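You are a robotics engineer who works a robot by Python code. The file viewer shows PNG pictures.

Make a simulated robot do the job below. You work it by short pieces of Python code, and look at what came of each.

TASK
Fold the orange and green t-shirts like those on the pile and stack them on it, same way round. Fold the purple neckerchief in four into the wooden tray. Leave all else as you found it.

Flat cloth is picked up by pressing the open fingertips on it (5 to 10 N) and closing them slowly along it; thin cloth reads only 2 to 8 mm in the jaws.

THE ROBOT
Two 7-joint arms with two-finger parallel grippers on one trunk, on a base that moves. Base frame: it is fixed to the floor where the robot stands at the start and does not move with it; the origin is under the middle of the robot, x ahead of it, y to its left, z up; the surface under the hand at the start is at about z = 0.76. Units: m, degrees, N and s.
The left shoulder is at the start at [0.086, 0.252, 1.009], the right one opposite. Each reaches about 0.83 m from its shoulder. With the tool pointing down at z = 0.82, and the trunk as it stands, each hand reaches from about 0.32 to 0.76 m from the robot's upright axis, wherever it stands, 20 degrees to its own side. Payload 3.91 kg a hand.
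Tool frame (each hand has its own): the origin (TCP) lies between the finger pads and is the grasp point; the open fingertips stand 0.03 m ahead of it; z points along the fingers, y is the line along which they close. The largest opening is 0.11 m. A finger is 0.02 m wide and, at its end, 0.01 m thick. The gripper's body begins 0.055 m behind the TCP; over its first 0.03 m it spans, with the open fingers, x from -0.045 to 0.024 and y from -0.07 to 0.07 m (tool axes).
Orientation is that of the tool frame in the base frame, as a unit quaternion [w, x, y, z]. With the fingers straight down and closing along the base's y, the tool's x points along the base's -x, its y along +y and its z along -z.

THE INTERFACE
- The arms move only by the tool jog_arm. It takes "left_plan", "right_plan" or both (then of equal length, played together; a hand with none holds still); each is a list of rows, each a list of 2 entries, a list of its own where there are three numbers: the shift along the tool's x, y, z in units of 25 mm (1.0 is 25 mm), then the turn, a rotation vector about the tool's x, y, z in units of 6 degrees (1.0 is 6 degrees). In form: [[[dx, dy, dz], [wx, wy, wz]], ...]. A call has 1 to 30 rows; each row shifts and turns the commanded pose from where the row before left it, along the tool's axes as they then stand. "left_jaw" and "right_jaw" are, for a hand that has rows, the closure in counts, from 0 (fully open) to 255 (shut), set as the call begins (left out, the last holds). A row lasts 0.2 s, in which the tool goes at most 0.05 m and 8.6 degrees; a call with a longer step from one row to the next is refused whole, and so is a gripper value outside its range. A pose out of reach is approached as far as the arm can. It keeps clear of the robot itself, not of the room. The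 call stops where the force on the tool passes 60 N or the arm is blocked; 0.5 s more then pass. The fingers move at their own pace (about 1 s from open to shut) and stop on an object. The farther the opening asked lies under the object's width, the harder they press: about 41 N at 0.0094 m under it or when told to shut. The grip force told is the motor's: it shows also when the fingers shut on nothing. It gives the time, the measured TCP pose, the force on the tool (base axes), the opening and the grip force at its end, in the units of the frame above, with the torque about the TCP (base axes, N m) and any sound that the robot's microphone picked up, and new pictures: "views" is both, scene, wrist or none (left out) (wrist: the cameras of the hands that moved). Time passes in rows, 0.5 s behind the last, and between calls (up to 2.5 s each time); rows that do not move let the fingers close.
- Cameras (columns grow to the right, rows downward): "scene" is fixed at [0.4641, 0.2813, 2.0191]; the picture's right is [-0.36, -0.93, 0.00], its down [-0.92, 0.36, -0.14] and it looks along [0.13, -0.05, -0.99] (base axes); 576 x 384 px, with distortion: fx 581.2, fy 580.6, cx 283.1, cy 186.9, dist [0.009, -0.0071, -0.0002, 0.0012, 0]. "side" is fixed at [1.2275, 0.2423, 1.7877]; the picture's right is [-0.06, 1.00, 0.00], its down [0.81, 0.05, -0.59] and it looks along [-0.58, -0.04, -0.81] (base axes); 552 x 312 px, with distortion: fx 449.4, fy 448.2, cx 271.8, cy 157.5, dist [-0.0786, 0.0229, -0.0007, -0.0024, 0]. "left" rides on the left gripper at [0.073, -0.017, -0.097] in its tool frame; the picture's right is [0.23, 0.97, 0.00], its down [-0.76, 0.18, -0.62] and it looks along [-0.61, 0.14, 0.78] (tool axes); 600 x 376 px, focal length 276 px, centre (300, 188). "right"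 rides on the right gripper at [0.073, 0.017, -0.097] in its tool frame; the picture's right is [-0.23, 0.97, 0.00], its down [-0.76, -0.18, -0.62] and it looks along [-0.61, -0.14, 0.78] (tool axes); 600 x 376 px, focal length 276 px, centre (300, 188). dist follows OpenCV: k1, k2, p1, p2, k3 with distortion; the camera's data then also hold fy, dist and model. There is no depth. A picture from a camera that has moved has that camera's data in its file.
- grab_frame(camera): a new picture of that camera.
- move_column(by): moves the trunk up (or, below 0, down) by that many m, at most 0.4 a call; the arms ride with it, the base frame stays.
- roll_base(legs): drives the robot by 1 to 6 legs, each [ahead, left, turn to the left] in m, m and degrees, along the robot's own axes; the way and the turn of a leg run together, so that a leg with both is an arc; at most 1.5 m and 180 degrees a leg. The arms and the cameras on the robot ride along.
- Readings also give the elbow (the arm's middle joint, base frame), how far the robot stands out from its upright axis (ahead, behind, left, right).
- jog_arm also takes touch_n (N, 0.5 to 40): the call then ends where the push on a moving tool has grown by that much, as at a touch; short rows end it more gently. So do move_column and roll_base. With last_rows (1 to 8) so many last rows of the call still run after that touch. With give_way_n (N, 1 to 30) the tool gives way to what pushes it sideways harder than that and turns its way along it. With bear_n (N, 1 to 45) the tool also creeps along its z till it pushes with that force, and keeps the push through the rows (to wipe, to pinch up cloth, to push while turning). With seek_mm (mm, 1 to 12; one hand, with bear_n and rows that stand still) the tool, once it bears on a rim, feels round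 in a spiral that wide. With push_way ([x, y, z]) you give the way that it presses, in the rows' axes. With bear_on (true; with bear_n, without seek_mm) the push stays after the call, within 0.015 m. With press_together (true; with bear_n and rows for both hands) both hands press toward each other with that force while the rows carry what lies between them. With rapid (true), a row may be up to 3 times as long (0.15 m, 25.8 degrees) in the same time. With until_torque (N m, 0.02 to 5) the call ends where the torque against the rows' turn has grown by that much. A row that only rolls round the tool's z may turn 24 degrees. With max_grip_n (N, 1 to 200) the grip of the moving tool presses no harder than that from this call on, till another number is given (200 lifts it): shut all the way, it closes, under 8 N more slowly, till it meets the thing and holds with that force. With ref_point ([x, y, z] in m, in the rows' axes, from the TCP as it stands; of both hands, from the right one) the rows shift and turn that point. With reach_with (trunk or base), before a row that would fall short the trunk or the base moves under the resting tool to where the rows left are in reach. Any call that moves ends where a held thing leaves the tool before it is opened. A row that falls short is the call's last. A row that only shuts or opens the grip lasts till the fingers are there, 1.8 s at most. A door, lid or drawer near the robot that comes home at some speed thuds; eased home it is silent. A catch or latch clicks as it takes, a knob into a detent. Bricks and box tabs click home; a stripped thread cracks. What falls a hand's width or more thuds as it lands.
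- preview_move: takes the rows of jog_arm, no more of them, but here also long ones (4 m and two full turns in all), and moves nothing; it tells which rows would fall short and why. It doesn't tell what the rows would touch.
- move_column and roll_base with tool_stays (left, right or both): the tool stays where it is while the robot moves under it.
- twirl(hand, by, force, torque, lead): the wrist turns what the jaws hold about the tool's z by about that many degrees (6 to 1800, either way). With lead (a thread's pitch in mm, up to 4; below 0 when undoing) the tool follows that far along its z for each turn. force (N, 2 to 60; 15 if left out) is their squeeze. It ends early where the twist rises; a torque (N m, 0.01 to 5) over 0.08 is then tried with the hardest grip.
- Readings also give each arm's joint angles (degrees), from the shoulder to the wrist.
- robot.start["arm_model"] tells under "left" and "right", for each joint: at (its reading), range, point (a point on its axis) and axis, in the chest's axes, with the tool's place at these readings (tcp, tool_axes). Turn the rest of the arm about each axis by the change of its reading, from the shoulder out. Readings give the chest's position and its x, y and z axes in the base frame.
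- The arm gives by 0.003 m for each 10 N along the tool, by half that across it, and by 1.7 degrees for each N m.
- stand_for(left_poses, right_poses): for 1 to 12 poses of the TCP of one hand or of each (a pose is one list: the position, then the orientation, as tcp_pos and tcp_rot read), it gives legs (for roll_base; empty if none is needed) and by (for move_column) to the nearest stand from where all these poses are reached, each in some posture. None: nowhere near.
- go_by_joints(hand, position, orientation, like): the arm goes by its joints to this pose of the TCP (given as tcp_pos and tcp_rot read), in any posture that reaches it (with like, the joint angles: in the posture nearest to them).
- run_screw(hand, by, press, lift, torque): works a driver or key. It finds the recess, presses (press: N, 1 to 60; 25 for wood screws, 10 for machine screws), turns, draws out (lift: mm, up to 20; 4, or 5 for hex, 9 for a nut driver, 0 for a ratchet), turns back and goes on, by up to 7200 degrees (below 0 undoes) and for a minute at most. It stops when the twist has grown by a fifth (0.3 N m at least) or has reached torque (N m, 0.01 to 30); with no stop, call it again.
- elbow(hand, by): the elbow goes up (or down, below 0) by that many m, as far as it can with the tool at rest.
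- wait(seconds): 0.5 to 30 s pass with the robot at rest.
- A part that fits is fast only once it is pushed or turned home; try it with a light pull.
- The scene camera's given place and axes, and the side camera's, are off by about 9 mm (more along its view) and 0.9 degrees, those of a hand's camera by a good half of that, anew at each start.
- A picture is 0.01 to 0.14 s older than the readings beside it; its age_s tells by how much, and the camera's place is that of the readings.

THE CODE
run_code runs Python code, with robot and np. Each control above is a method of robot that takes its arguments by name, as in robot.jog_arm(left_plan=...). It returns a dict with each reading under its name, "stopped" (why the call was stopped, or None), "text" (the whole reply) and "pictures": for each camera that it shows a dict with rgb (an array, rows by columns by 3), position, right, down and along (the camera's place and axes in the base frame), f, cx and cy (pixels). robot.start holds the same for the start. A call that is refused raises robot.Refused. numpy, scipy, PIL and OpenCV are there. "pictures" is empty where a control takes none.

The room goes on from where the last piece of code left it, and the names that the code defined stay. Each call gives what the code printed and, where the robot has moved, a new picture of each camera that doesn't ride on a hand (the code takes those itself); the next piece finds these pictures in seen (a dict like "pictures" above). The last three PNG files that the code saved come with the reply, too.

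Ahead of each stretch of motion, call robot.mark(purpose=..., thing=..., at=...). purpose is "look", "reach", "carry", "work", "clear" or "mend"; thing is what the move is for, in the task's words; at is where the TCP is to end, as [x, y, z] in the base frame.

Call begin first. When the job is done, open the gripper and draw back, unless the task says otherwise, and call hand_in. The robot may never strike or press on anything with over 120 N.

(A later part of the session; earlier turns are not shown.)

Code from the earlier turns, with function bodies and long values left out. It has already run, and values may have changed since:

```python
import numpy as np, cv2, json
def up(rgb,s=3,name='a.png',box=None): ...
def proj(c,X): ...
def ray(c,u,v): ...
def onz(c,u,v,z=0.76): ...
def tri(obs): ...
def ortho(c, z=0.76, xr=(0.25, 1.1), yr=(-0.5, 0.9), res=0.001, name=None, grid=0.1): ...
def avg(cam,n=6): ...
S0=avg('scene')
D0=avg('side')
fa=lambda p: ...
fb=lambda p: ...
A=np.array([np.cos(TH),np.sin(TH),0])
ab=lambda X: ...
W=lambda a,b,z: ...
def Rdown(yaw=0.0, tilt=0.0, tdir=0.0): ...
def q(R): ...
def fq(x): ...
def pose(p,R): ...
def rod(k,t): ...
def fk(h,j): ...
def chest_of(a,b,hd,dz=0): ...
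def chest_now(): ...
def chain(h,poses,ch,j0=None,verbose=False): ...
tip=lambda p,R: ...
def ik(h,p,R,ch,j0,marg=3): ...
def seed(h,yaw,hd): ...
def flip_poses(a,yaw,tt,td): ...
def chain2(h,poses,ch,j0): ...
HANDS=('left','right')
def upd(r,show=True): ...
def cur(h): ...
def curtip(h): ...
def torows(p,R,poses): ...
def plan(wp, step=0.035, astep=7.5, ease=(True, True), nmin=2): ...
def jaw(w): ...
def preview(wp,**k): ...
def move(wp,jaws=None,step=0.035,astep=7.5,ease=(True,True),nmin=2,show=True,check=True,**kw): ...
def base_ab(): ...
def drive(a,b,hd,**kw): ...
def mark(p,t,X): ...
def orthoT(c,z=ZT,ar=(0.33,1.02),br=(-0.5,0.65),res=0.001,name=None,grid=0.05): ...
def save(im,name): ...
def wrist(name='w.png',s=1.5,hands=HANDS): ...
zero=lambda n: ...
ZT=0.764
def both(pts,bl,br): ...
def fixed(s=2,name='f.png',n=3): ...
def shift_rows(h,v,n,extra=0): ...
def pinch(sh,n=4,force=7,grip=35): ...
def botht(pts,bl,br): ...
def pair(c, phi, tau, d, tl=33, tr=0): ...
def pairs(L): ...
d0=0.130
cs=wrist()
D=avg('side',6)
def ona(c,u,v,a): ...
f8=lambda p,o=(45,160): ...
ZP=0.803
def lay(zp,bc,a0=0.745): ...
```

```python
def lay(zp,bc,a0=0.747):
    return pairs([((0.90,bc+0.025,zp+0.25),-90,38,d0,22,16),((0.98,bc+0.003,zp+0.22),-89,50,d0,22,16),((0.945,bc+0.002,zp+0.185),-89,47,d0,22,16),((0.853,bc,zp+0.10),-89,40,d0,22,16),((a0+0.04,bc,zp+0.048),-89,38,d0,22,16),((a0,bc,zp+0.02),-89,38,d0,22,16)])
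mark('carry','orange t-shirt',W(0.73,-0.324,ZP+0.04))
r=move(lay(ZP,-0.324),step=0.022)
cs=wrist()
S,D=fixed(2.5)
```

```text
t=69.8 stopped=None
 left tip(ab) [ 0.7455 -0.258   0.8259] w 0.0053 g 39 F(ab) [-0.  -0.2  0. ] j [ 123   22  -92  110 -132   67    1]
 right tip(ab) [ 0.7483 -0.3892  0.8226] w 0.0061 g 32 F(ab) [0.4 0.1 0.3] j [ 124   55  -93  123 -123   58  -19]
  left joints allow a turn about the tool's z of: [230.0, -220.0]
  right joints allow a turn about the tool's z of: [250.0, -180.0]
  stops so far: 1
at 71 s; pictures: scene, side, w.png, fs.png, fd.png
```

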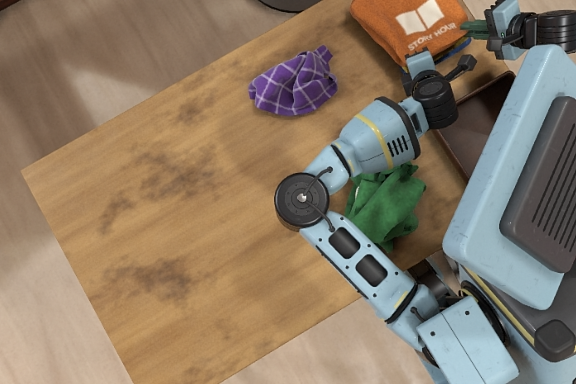

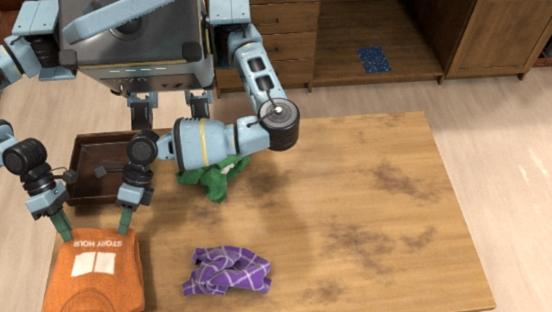

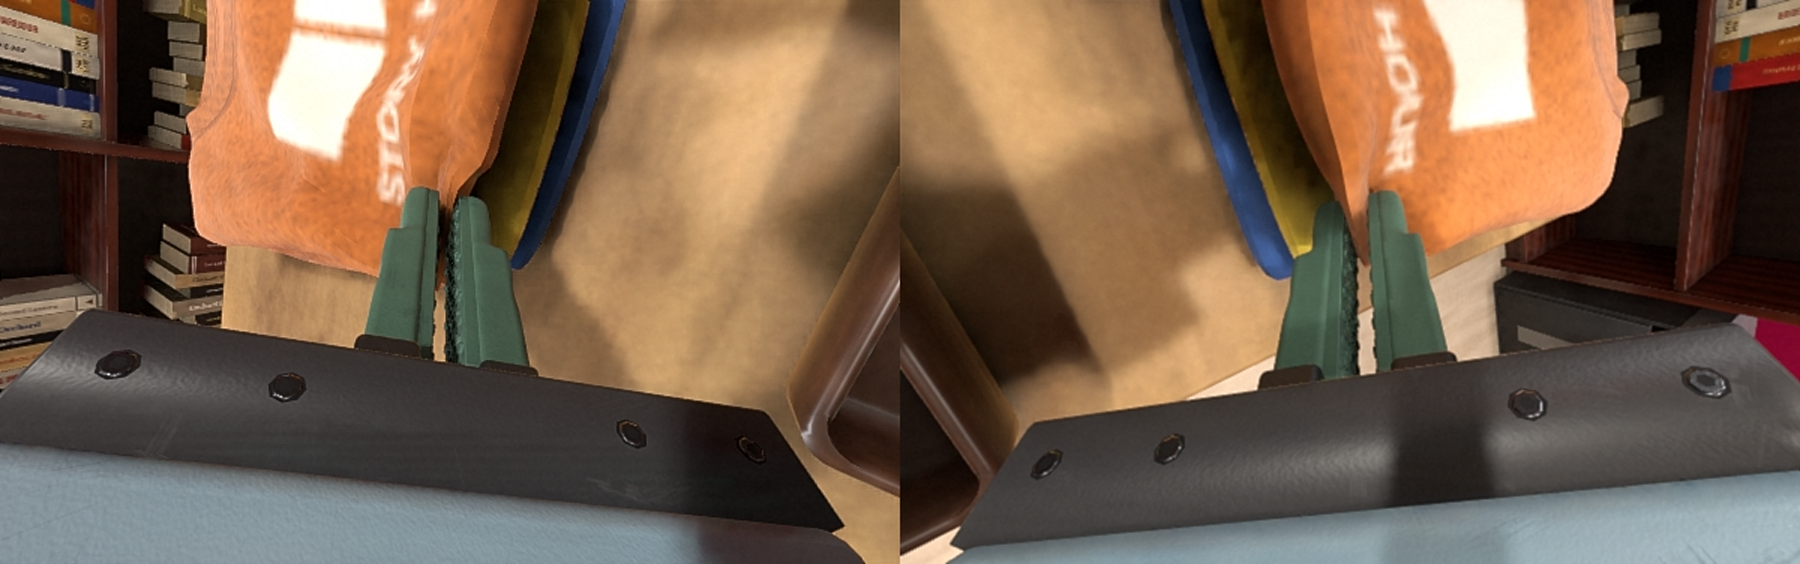

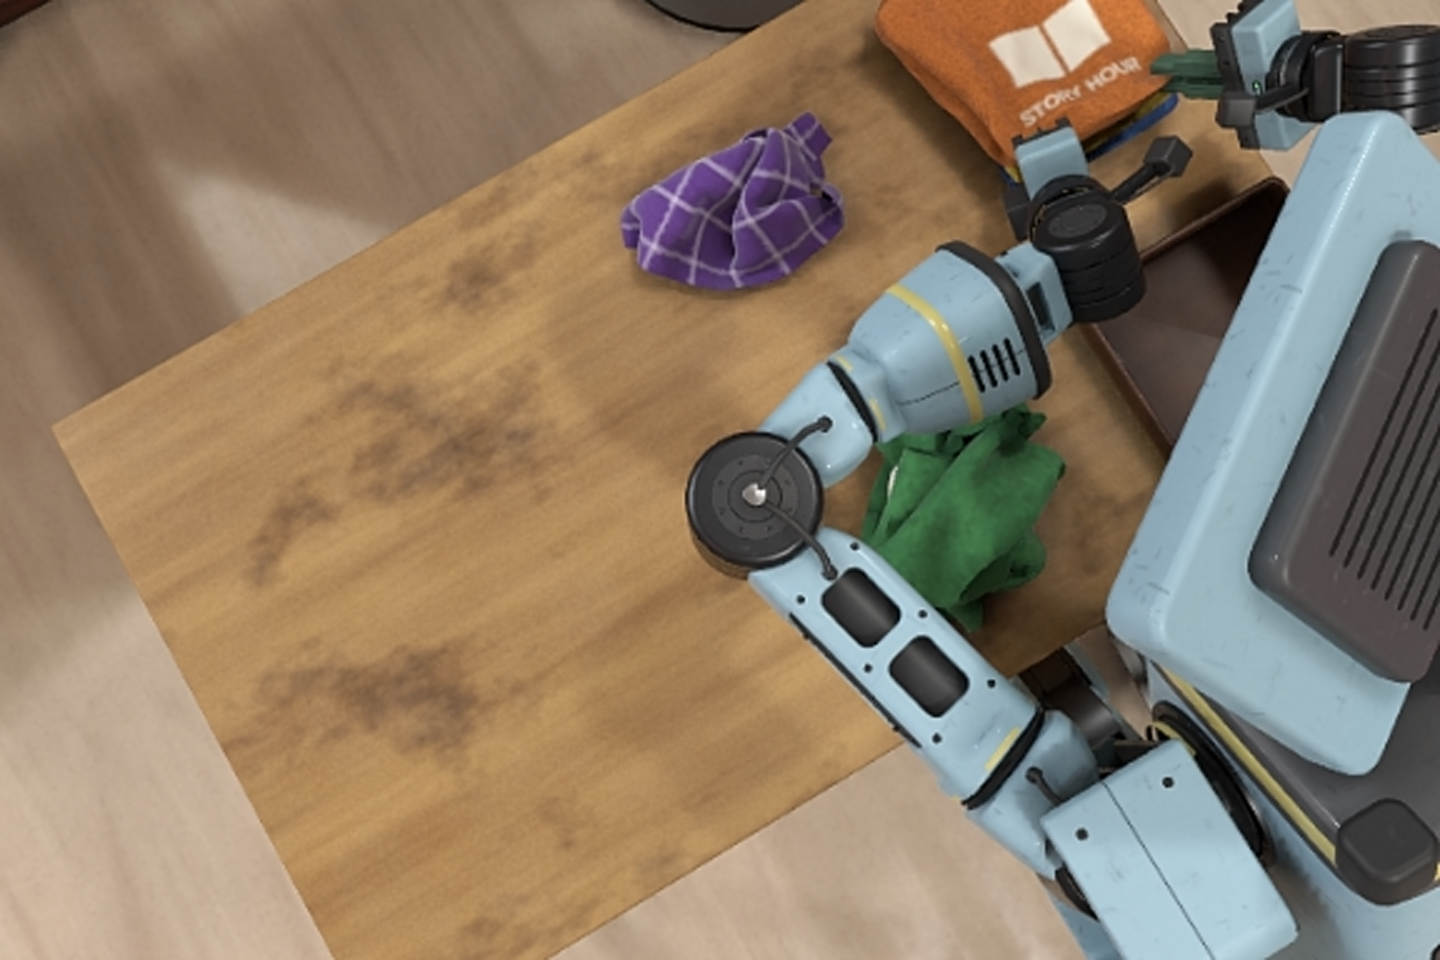

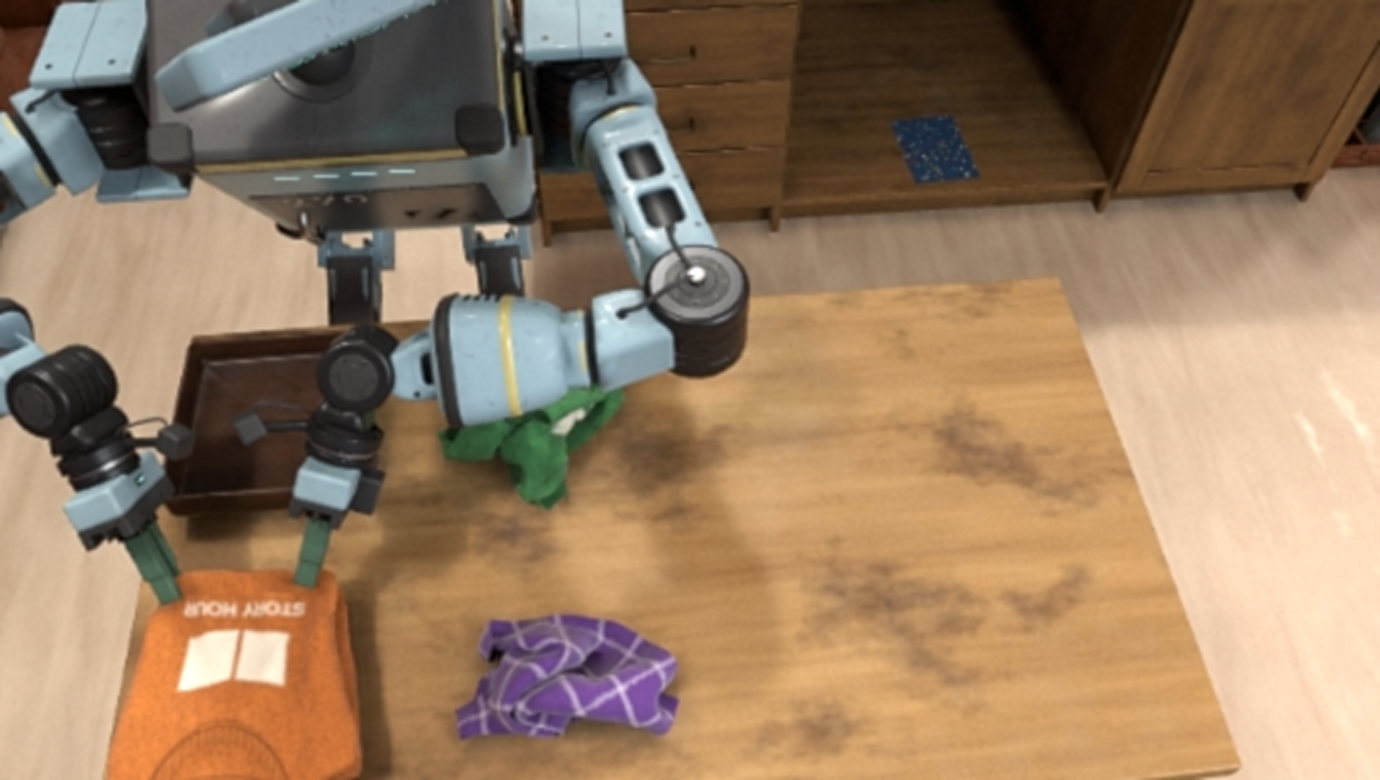

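```python
k=dict(ar=(0.68,1.0),br=(-0.48,-0.16),res=0.0006,grid=0.02)
save(np.vstack([np.hstack([orthoT(S,0.82,**k),orthoT(D,0.82,**k),orthoT(D0,0.80,**k)]),np.hstack([orthoT(cs['left'],0.82,**k),orthoT(cs['right'],0.82,**k),orthoT(S0,0.80,**k)])]),'o.png')
```

```text
at 71 s; pictures: o.png
```

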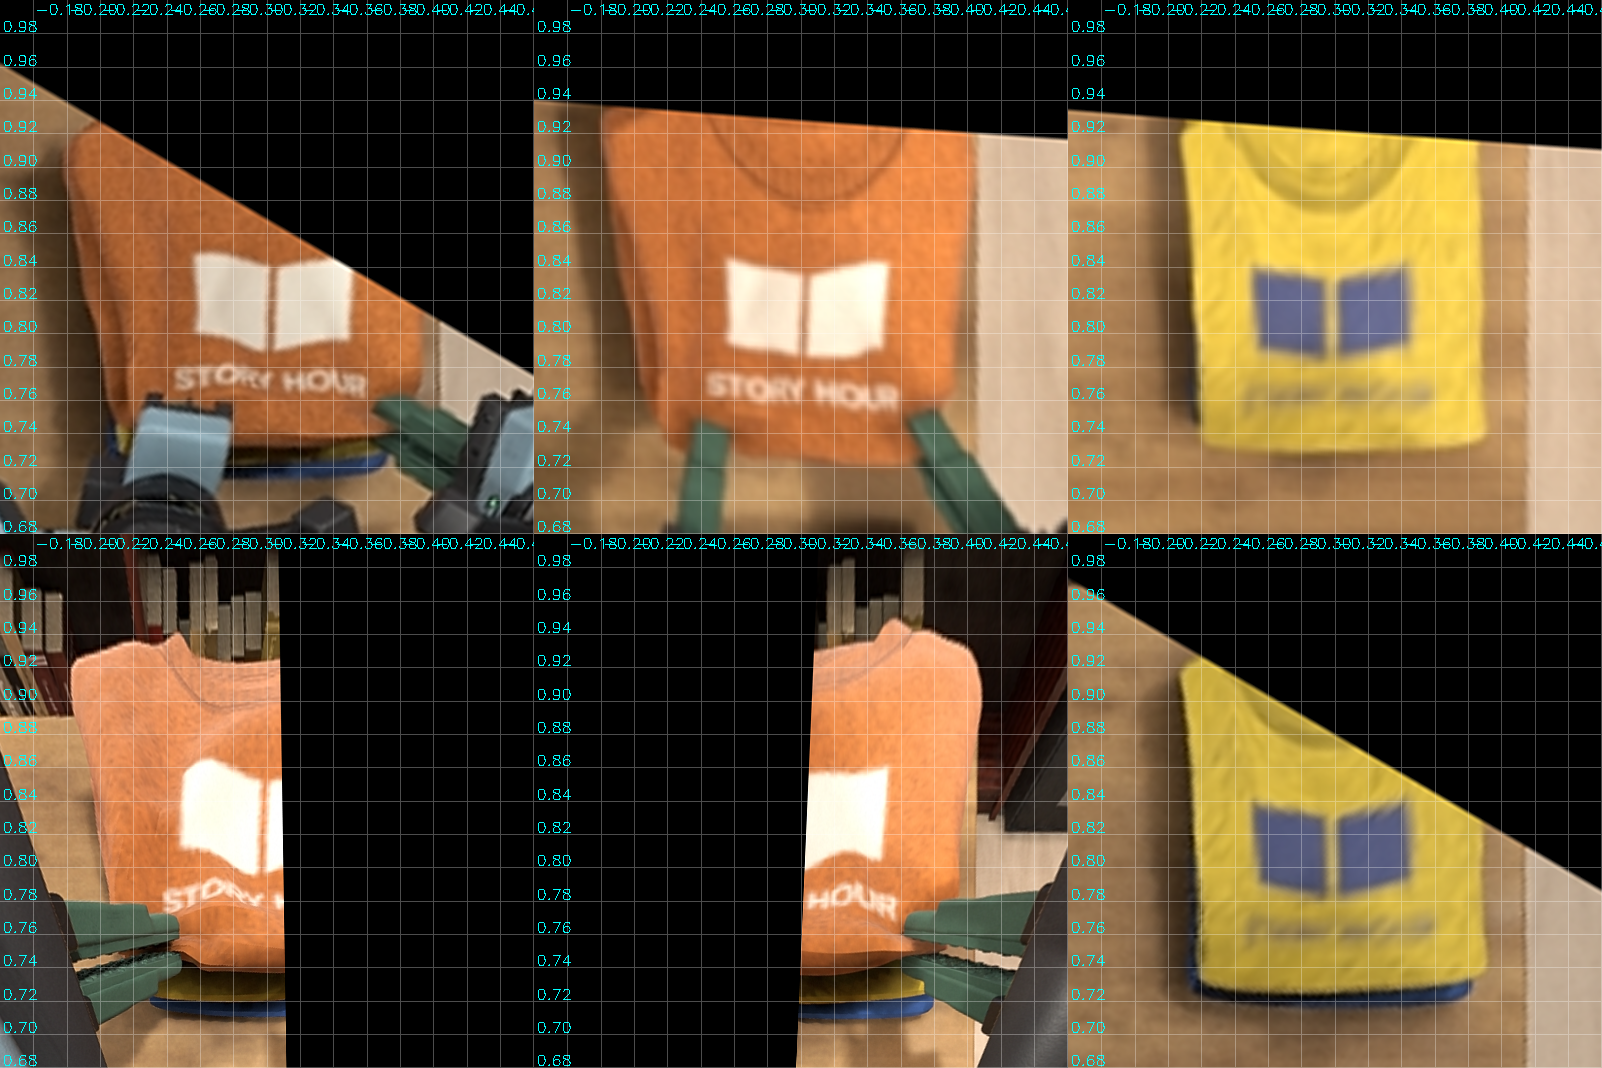

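```python
wp=pairs([((0.80,-0.324,ZP+0.075),-89,38,d0,24,16),((0.885,-0.324,ZP+0.17),-89,38,d0-0.001,36,19),((0.90,-0.324,ZP+0.25),-89,38,d0-0.003,53,23)])
mark('mend','orange t-shirt',W(0.89,-0.324,ZP+0.27))
r=move(wp,step=0.025,astep=5)
cs=wrist()
S,D=fixed(2.5)
up(D['rgb'],6,'fd.png',(0,150,220,312))
```

```text
t=73.9 stopped=None
 left tip(ab) [ 0.8994 -0.2613  1.0556] w 0.0053 g 39 F(ab) [-0.6  0.2 -1.2] j [128  14 -64  59 -80  56 -67]
 right tip(ab) [ 0.9011 -0.3862  1.0534] w 0.0061 g 32 F(ab) [-0.3  0.2 -0.1] j [140  33 -79  70 -87  69 -60]
  left joints allow a turn about the tool's z of: [100.0, -290.0]
  right joints allow a turn about the tool's z of: [230.0, -110.0]
  stops so far: 1
at 75 s; pictures: scene, side, w.png, fs.png, fd.png
```

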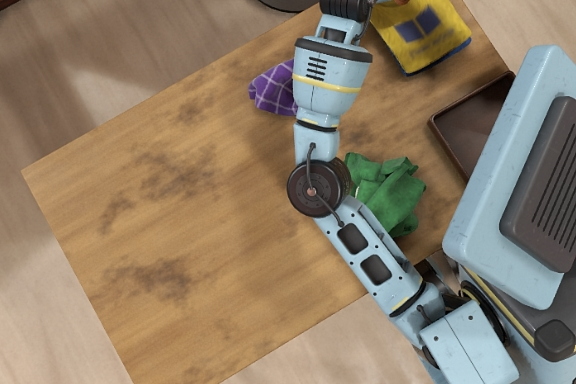

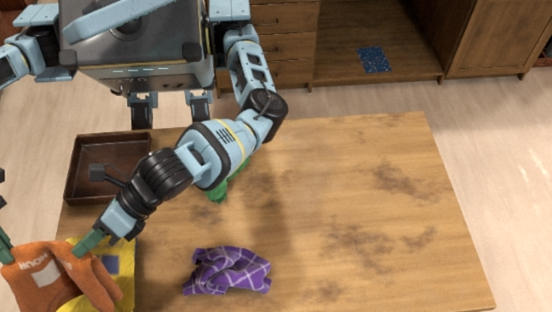

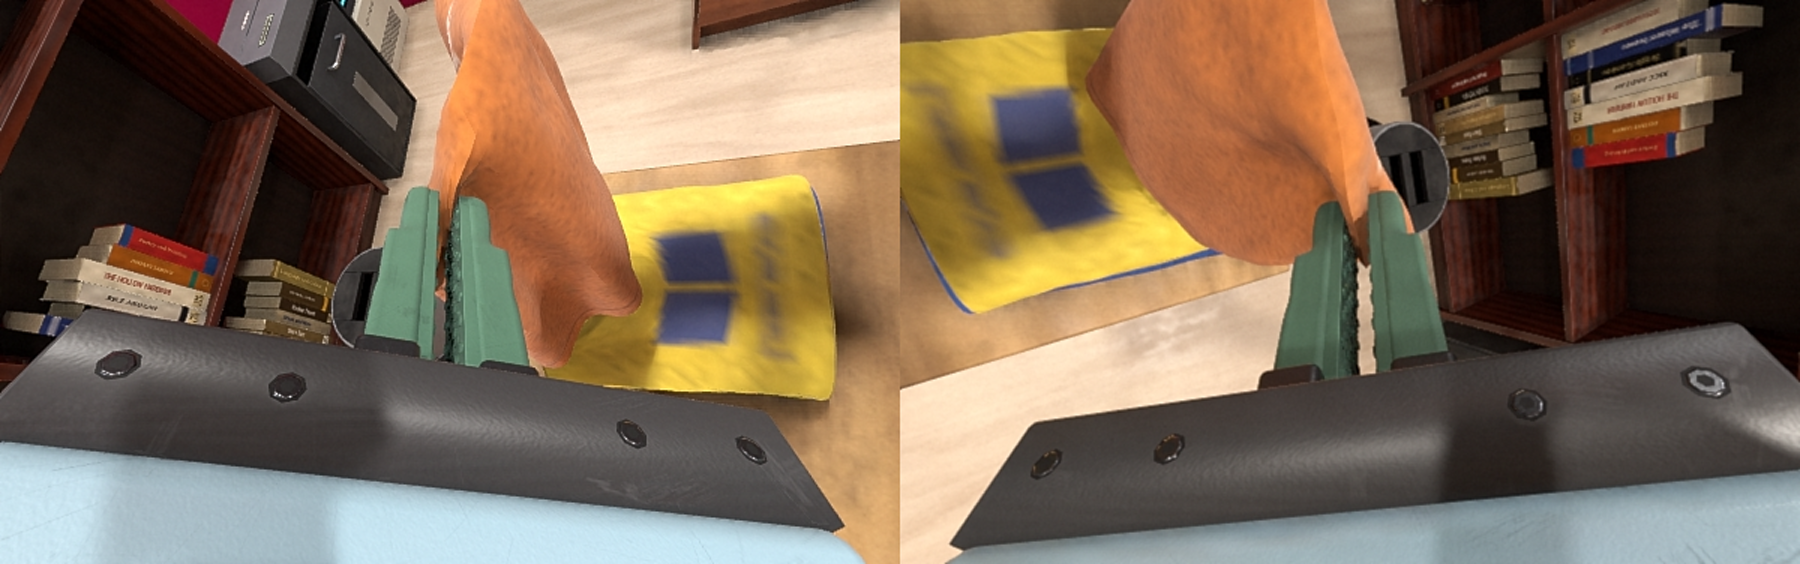

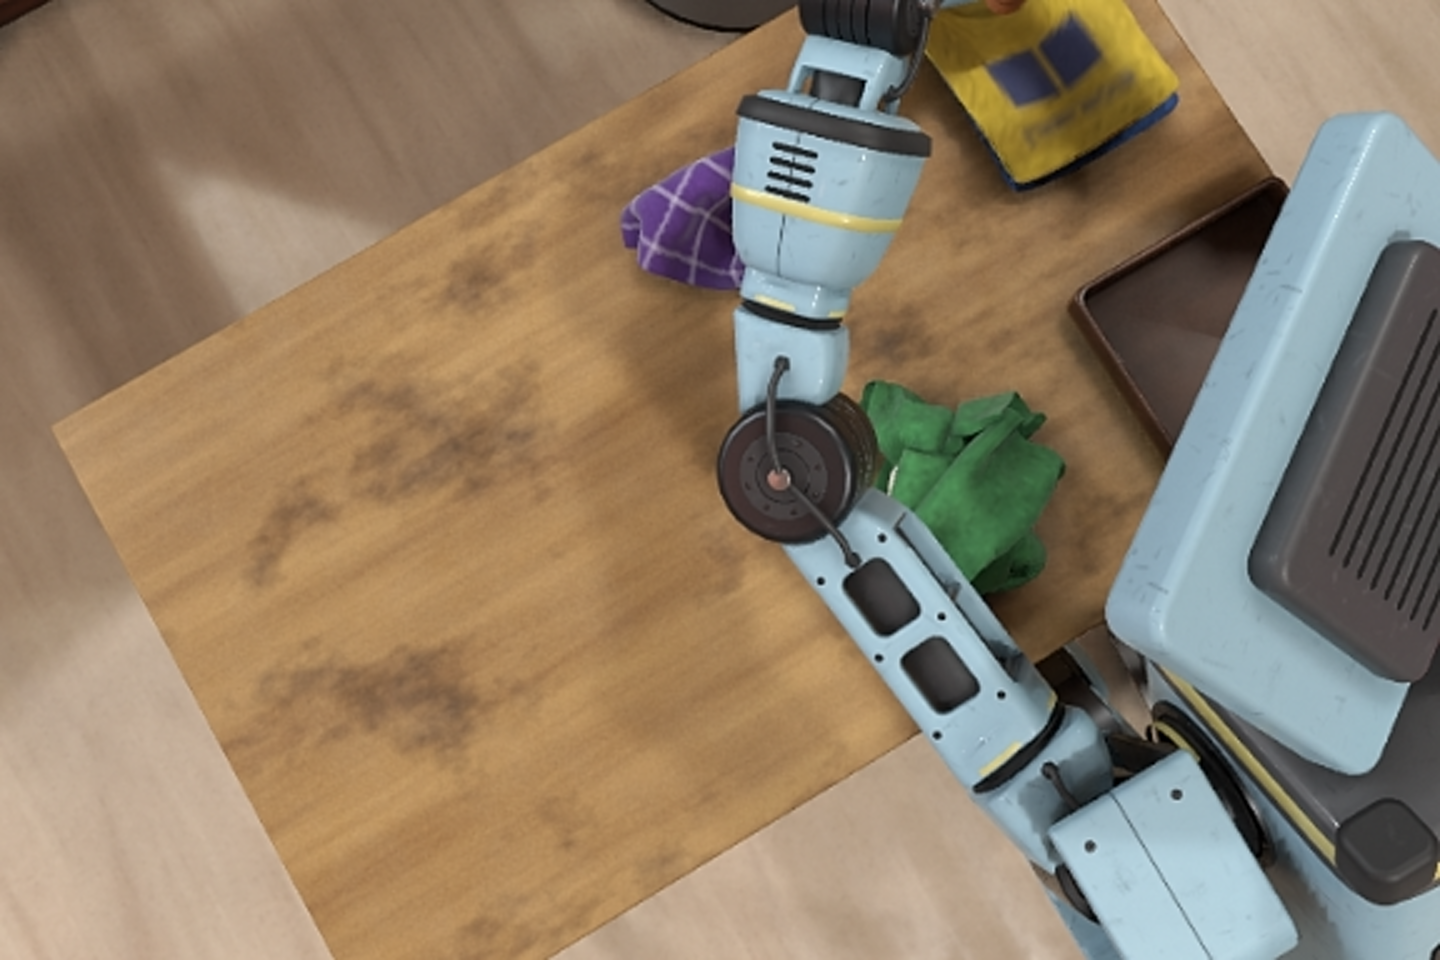

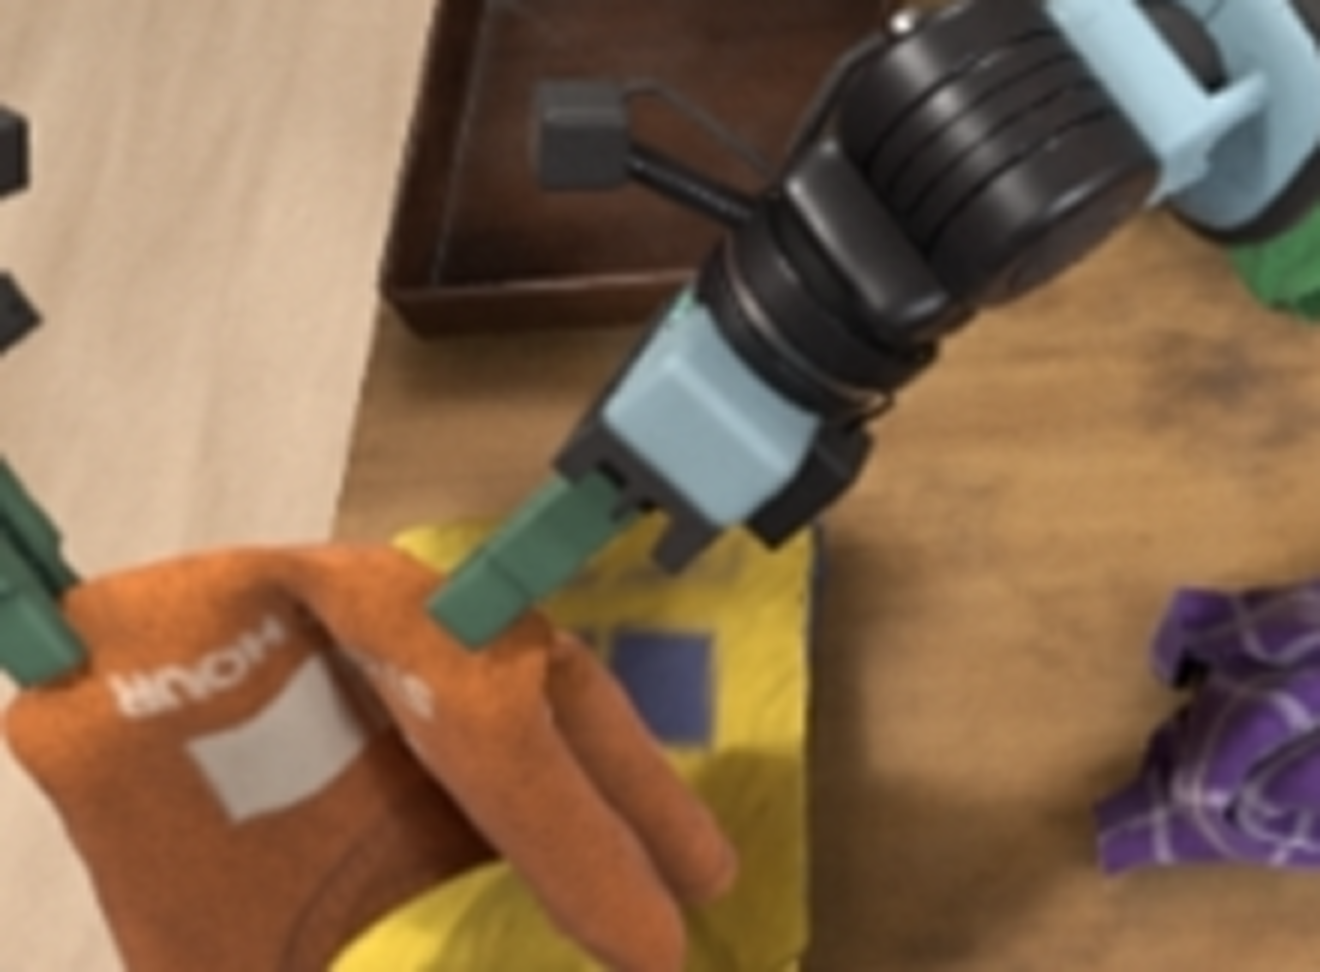

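```python
mark('mend','orange t-shirt',W(0.83,-0.31,ZP+0.27))
r=move(pairs([((0.84,-0.315,ZP+0.25),-89,36,d0,39,6)]),step=0.02,astep=4)
cs=wrist()
S,D=fixed(2.5)
up(D['rgb'],6,'fd.png',(0,150,220,312))
```

```text
t=76.6 stopped=None
 left tip(ab) [ 0.8398 -0.2498  1.0556] w 0.0053 g 38 F(ab) [-0.5 -0.  -1.2] j [136  21 -73  79 -91  61 -40]
 right tip(ab) [ 0.8416 -0.3808  1.0523] w 0.0061 g 32 F(ab) [0.2 0.2 0.1] j [149  34 -87  86 -96  80 -39]
  left joints allow a turn about the tool's z of: [130.0, -210.0]
  right joints allow a turn about the tool's z of: [210.0, -130.0]
  stops so far: 1
at 77 s; pictures: scene, side, w.png, fs.png, fd.png
```

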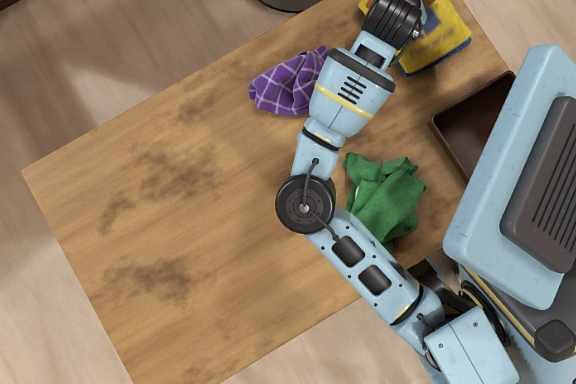

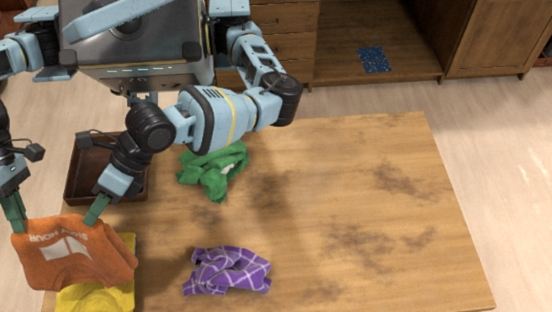

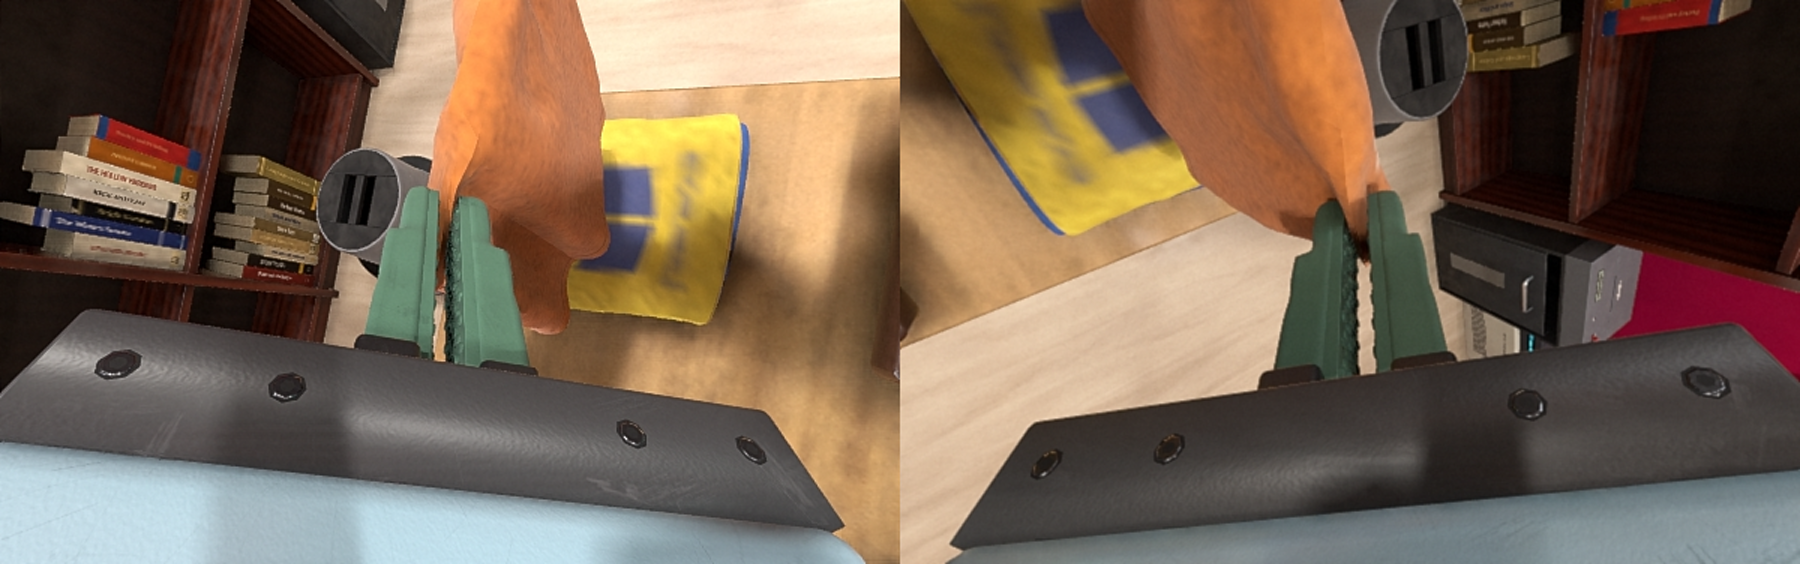

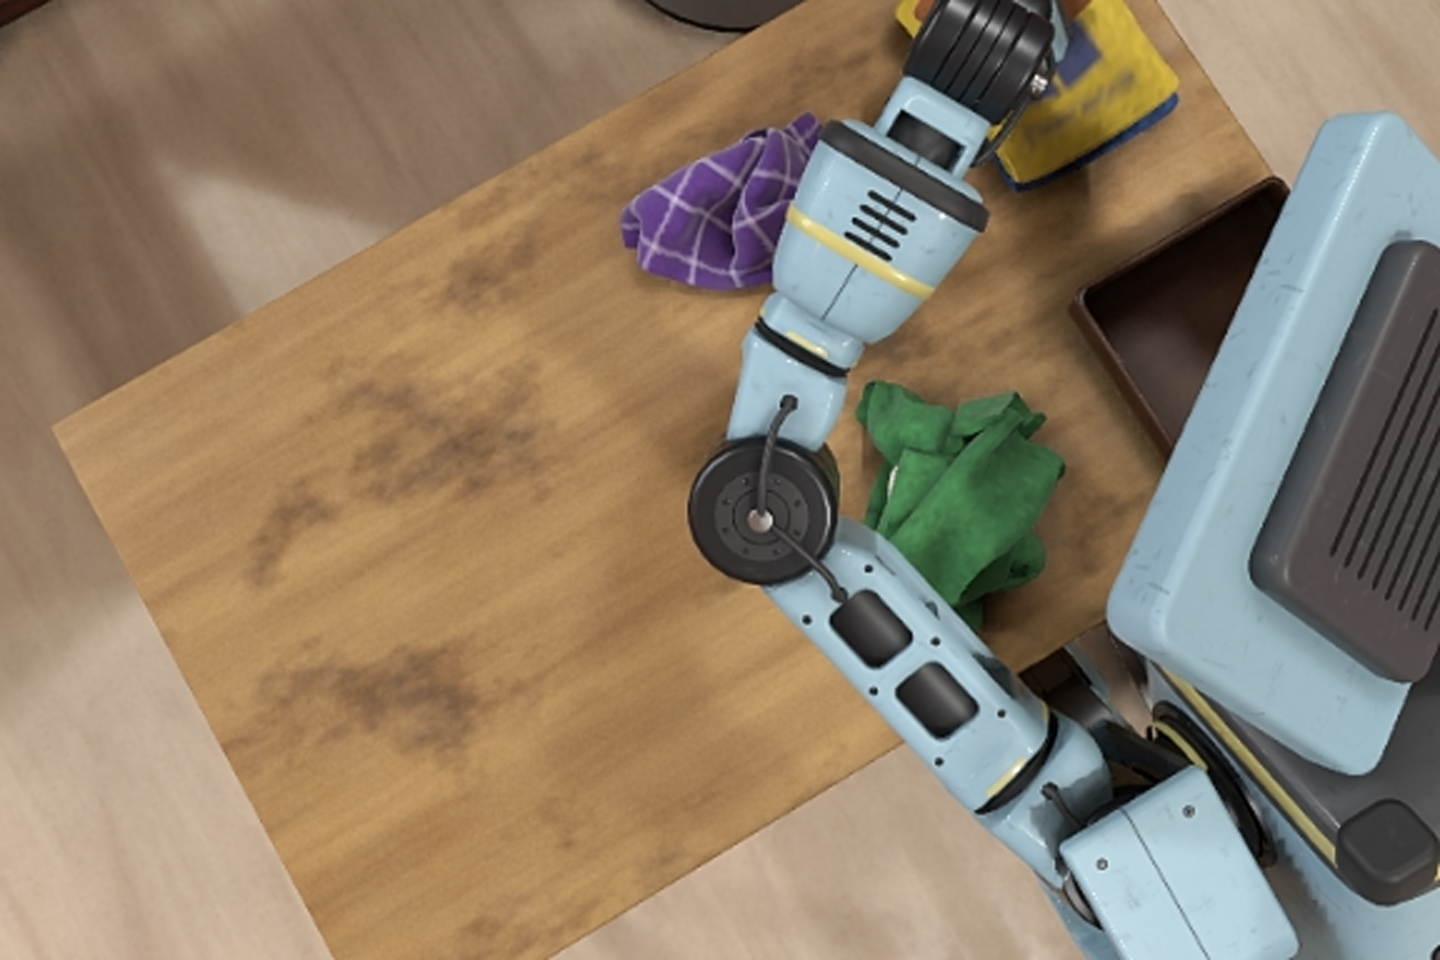

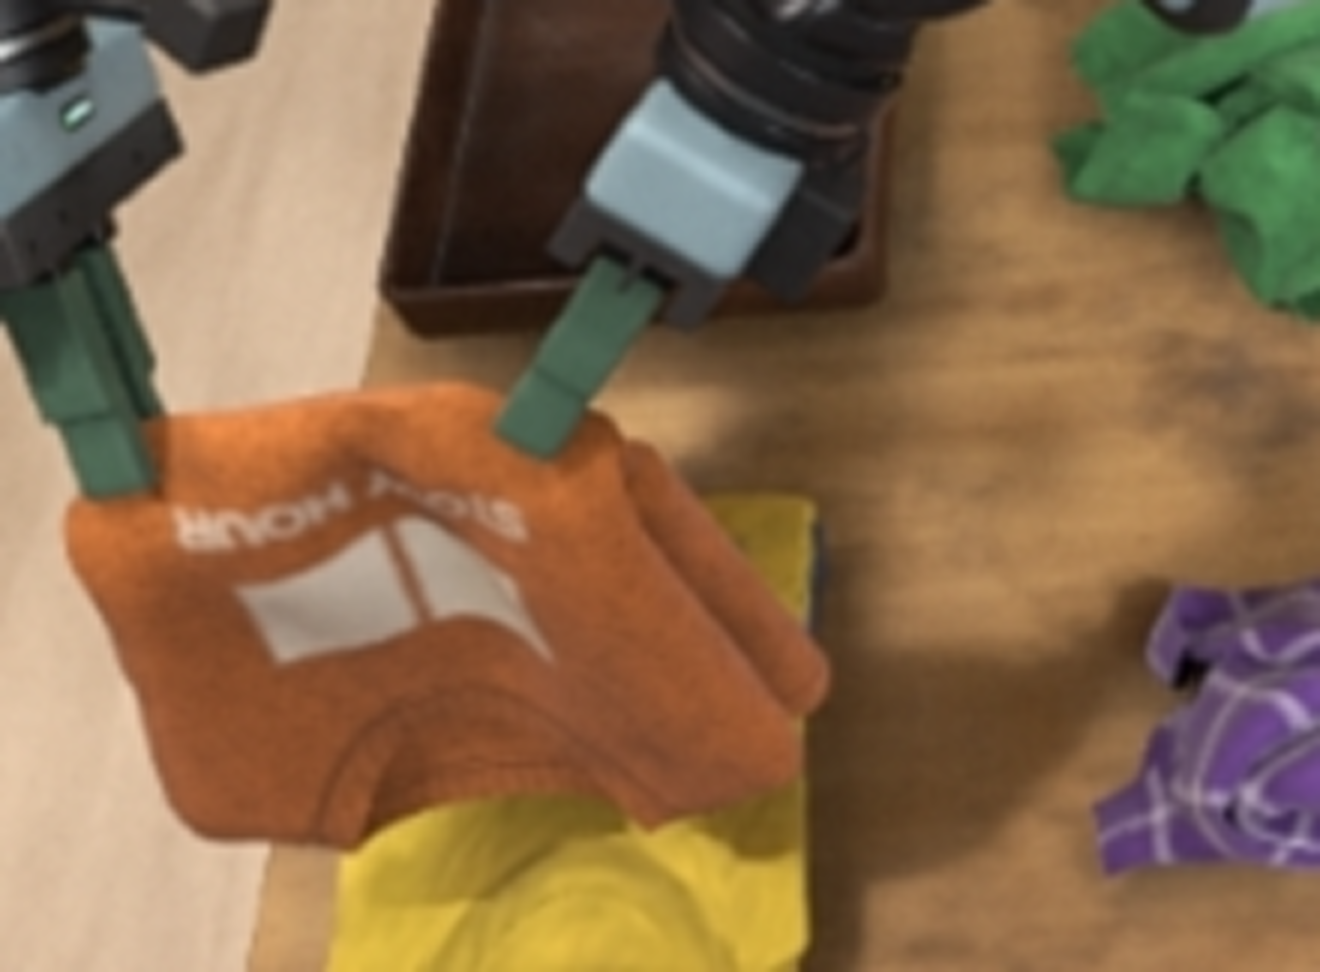

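```python
r=move(pairs([((0.84,-0.315,ZP+0.25),-89,36,0.140,49,16)]),step=0.004,astep=3)
cs=wrist()
S,D=fixed(2.5)
up(D['rgb'],6,'fd.png',(0,150,220,312))
```

```text
t=78.8 stopped=None
 left tip(ab) [ 0.8388 -0.2448  1.056 ] w 0.0053 g 38 F(ab) [-0.5 -0.3 -1.4] j [130  24 -68  80 -85  56 -49]
 right tip(ab) [ 0.841  -0.3844  1.0521] w 0.0061 g 33 F(ab) [ 0.   0.9 -0.2] j [145  38 -83  87 -91  74 -45]
  left joints allow a turn about the tool's z of: [120.0, -220.0]
  right joints allow a turn about the tool's z of: [210.0, -120.0]
  stops so far: 1
at 79 s; pictures: scene, side, w.png, fs.png, fd.png
```

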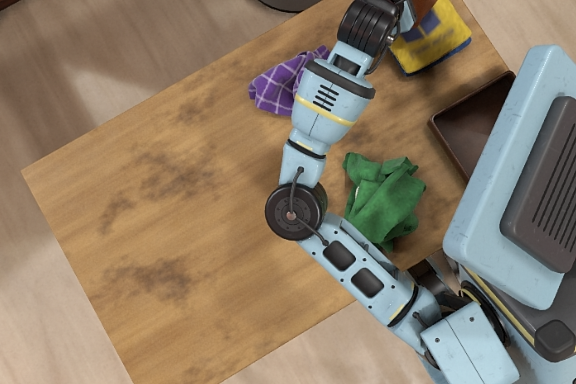

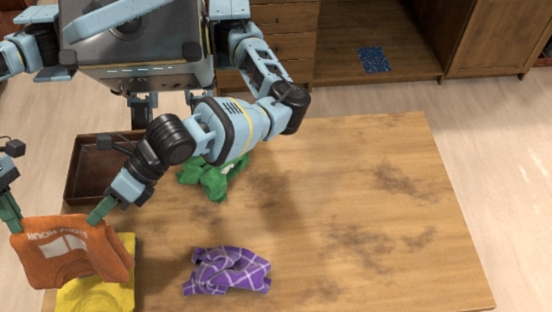

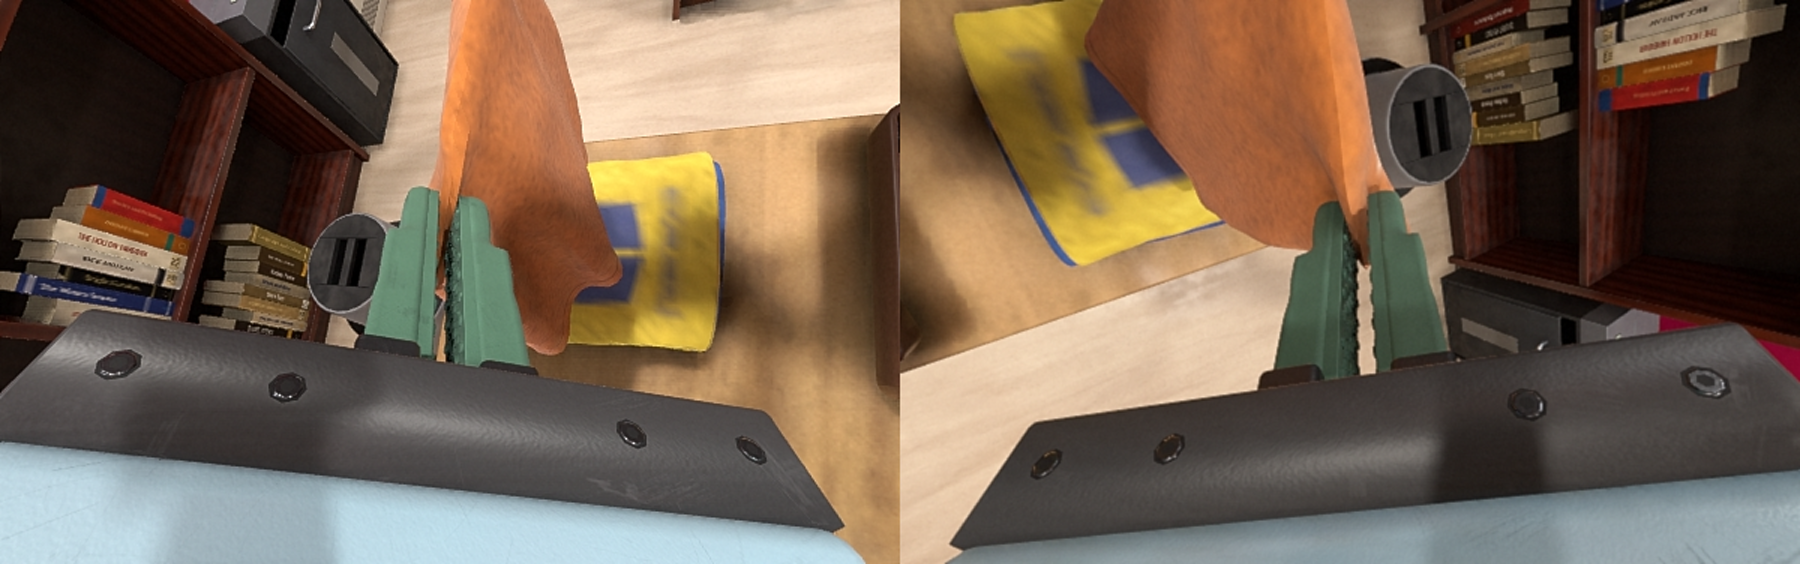

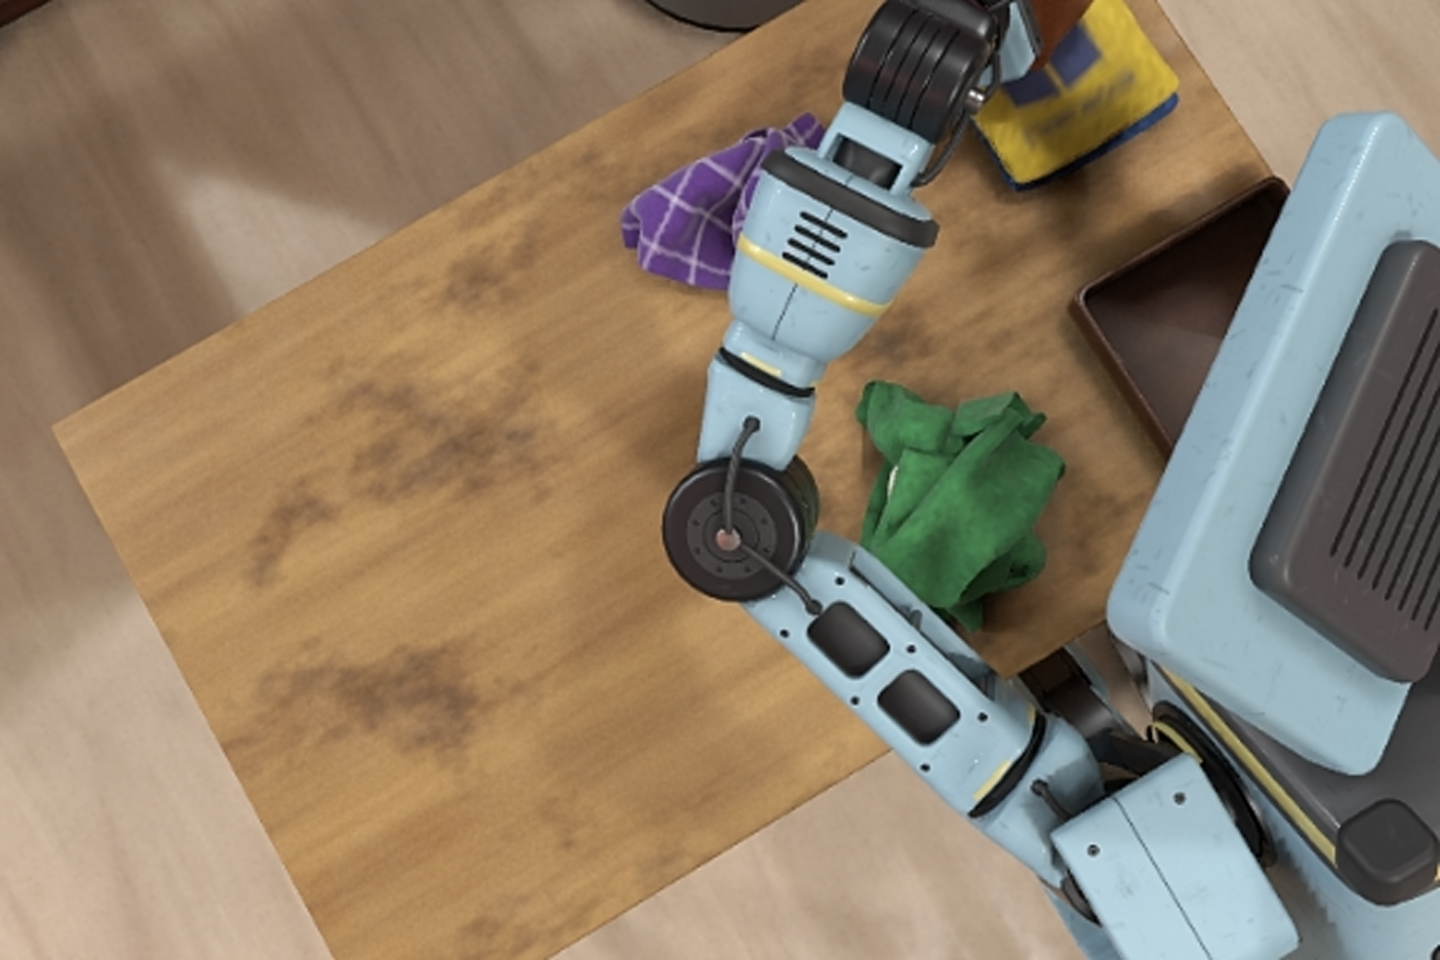

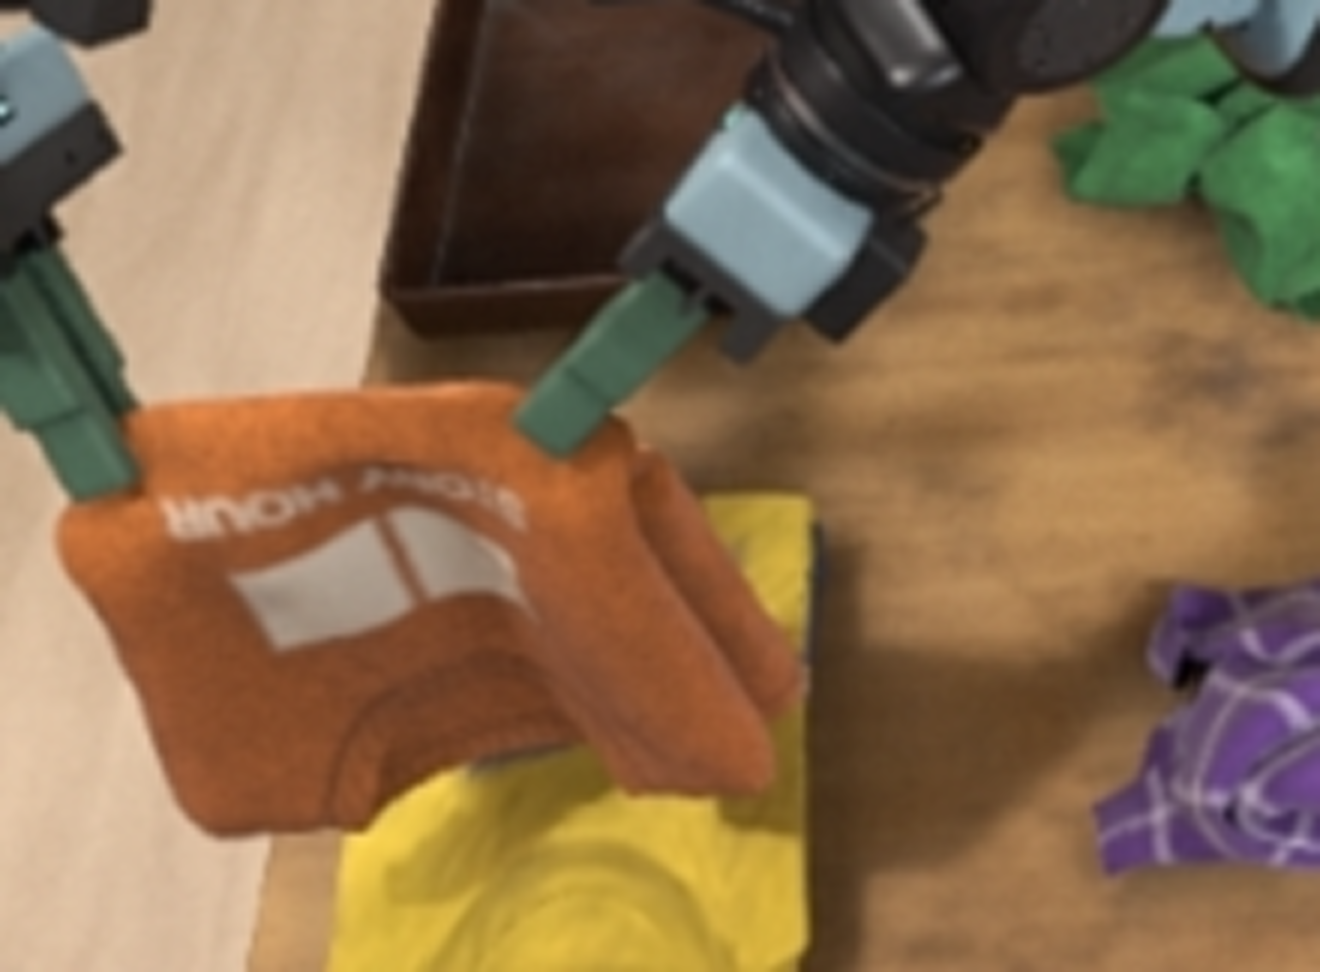

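```python
X,e=tri([(cs['left'],621/1.5,278/1.5),(cs['right'],188/1.5,42/1.5)]);print(ab(X),e)
def lay2(zp,bc,d,tl,tr,a0=0.747,top=0.985):
    return pairs([((top,bc+0.003,zp+0.228),-89,58,d,tl,tr),((top-0.035,bc+0.002,zp+0.187),-89,52,d,tl,tr),((0.856,bc,zp+0.10),-89,38,d,tl,tr),((a0+0.04,bc,zp+0.048),-89,30,d,tl,tr),((a0,bc,zp+0.02),-89,28,d,tl,tr)])
for top in (0.97,0.985,1.0): preview(lay2(ZP,-0.322,0.144,48,16,top=top),step=0.022)
```

```text
[ 0.79898996 -0.27687971  0.86212214] [0.00016178166711123442, 0.00016178166711133205]
rows 22 every row is in reach
rows 23 every row is in reach
rows 24 every row is in reach
at 79 s; pictures: scene, side
```

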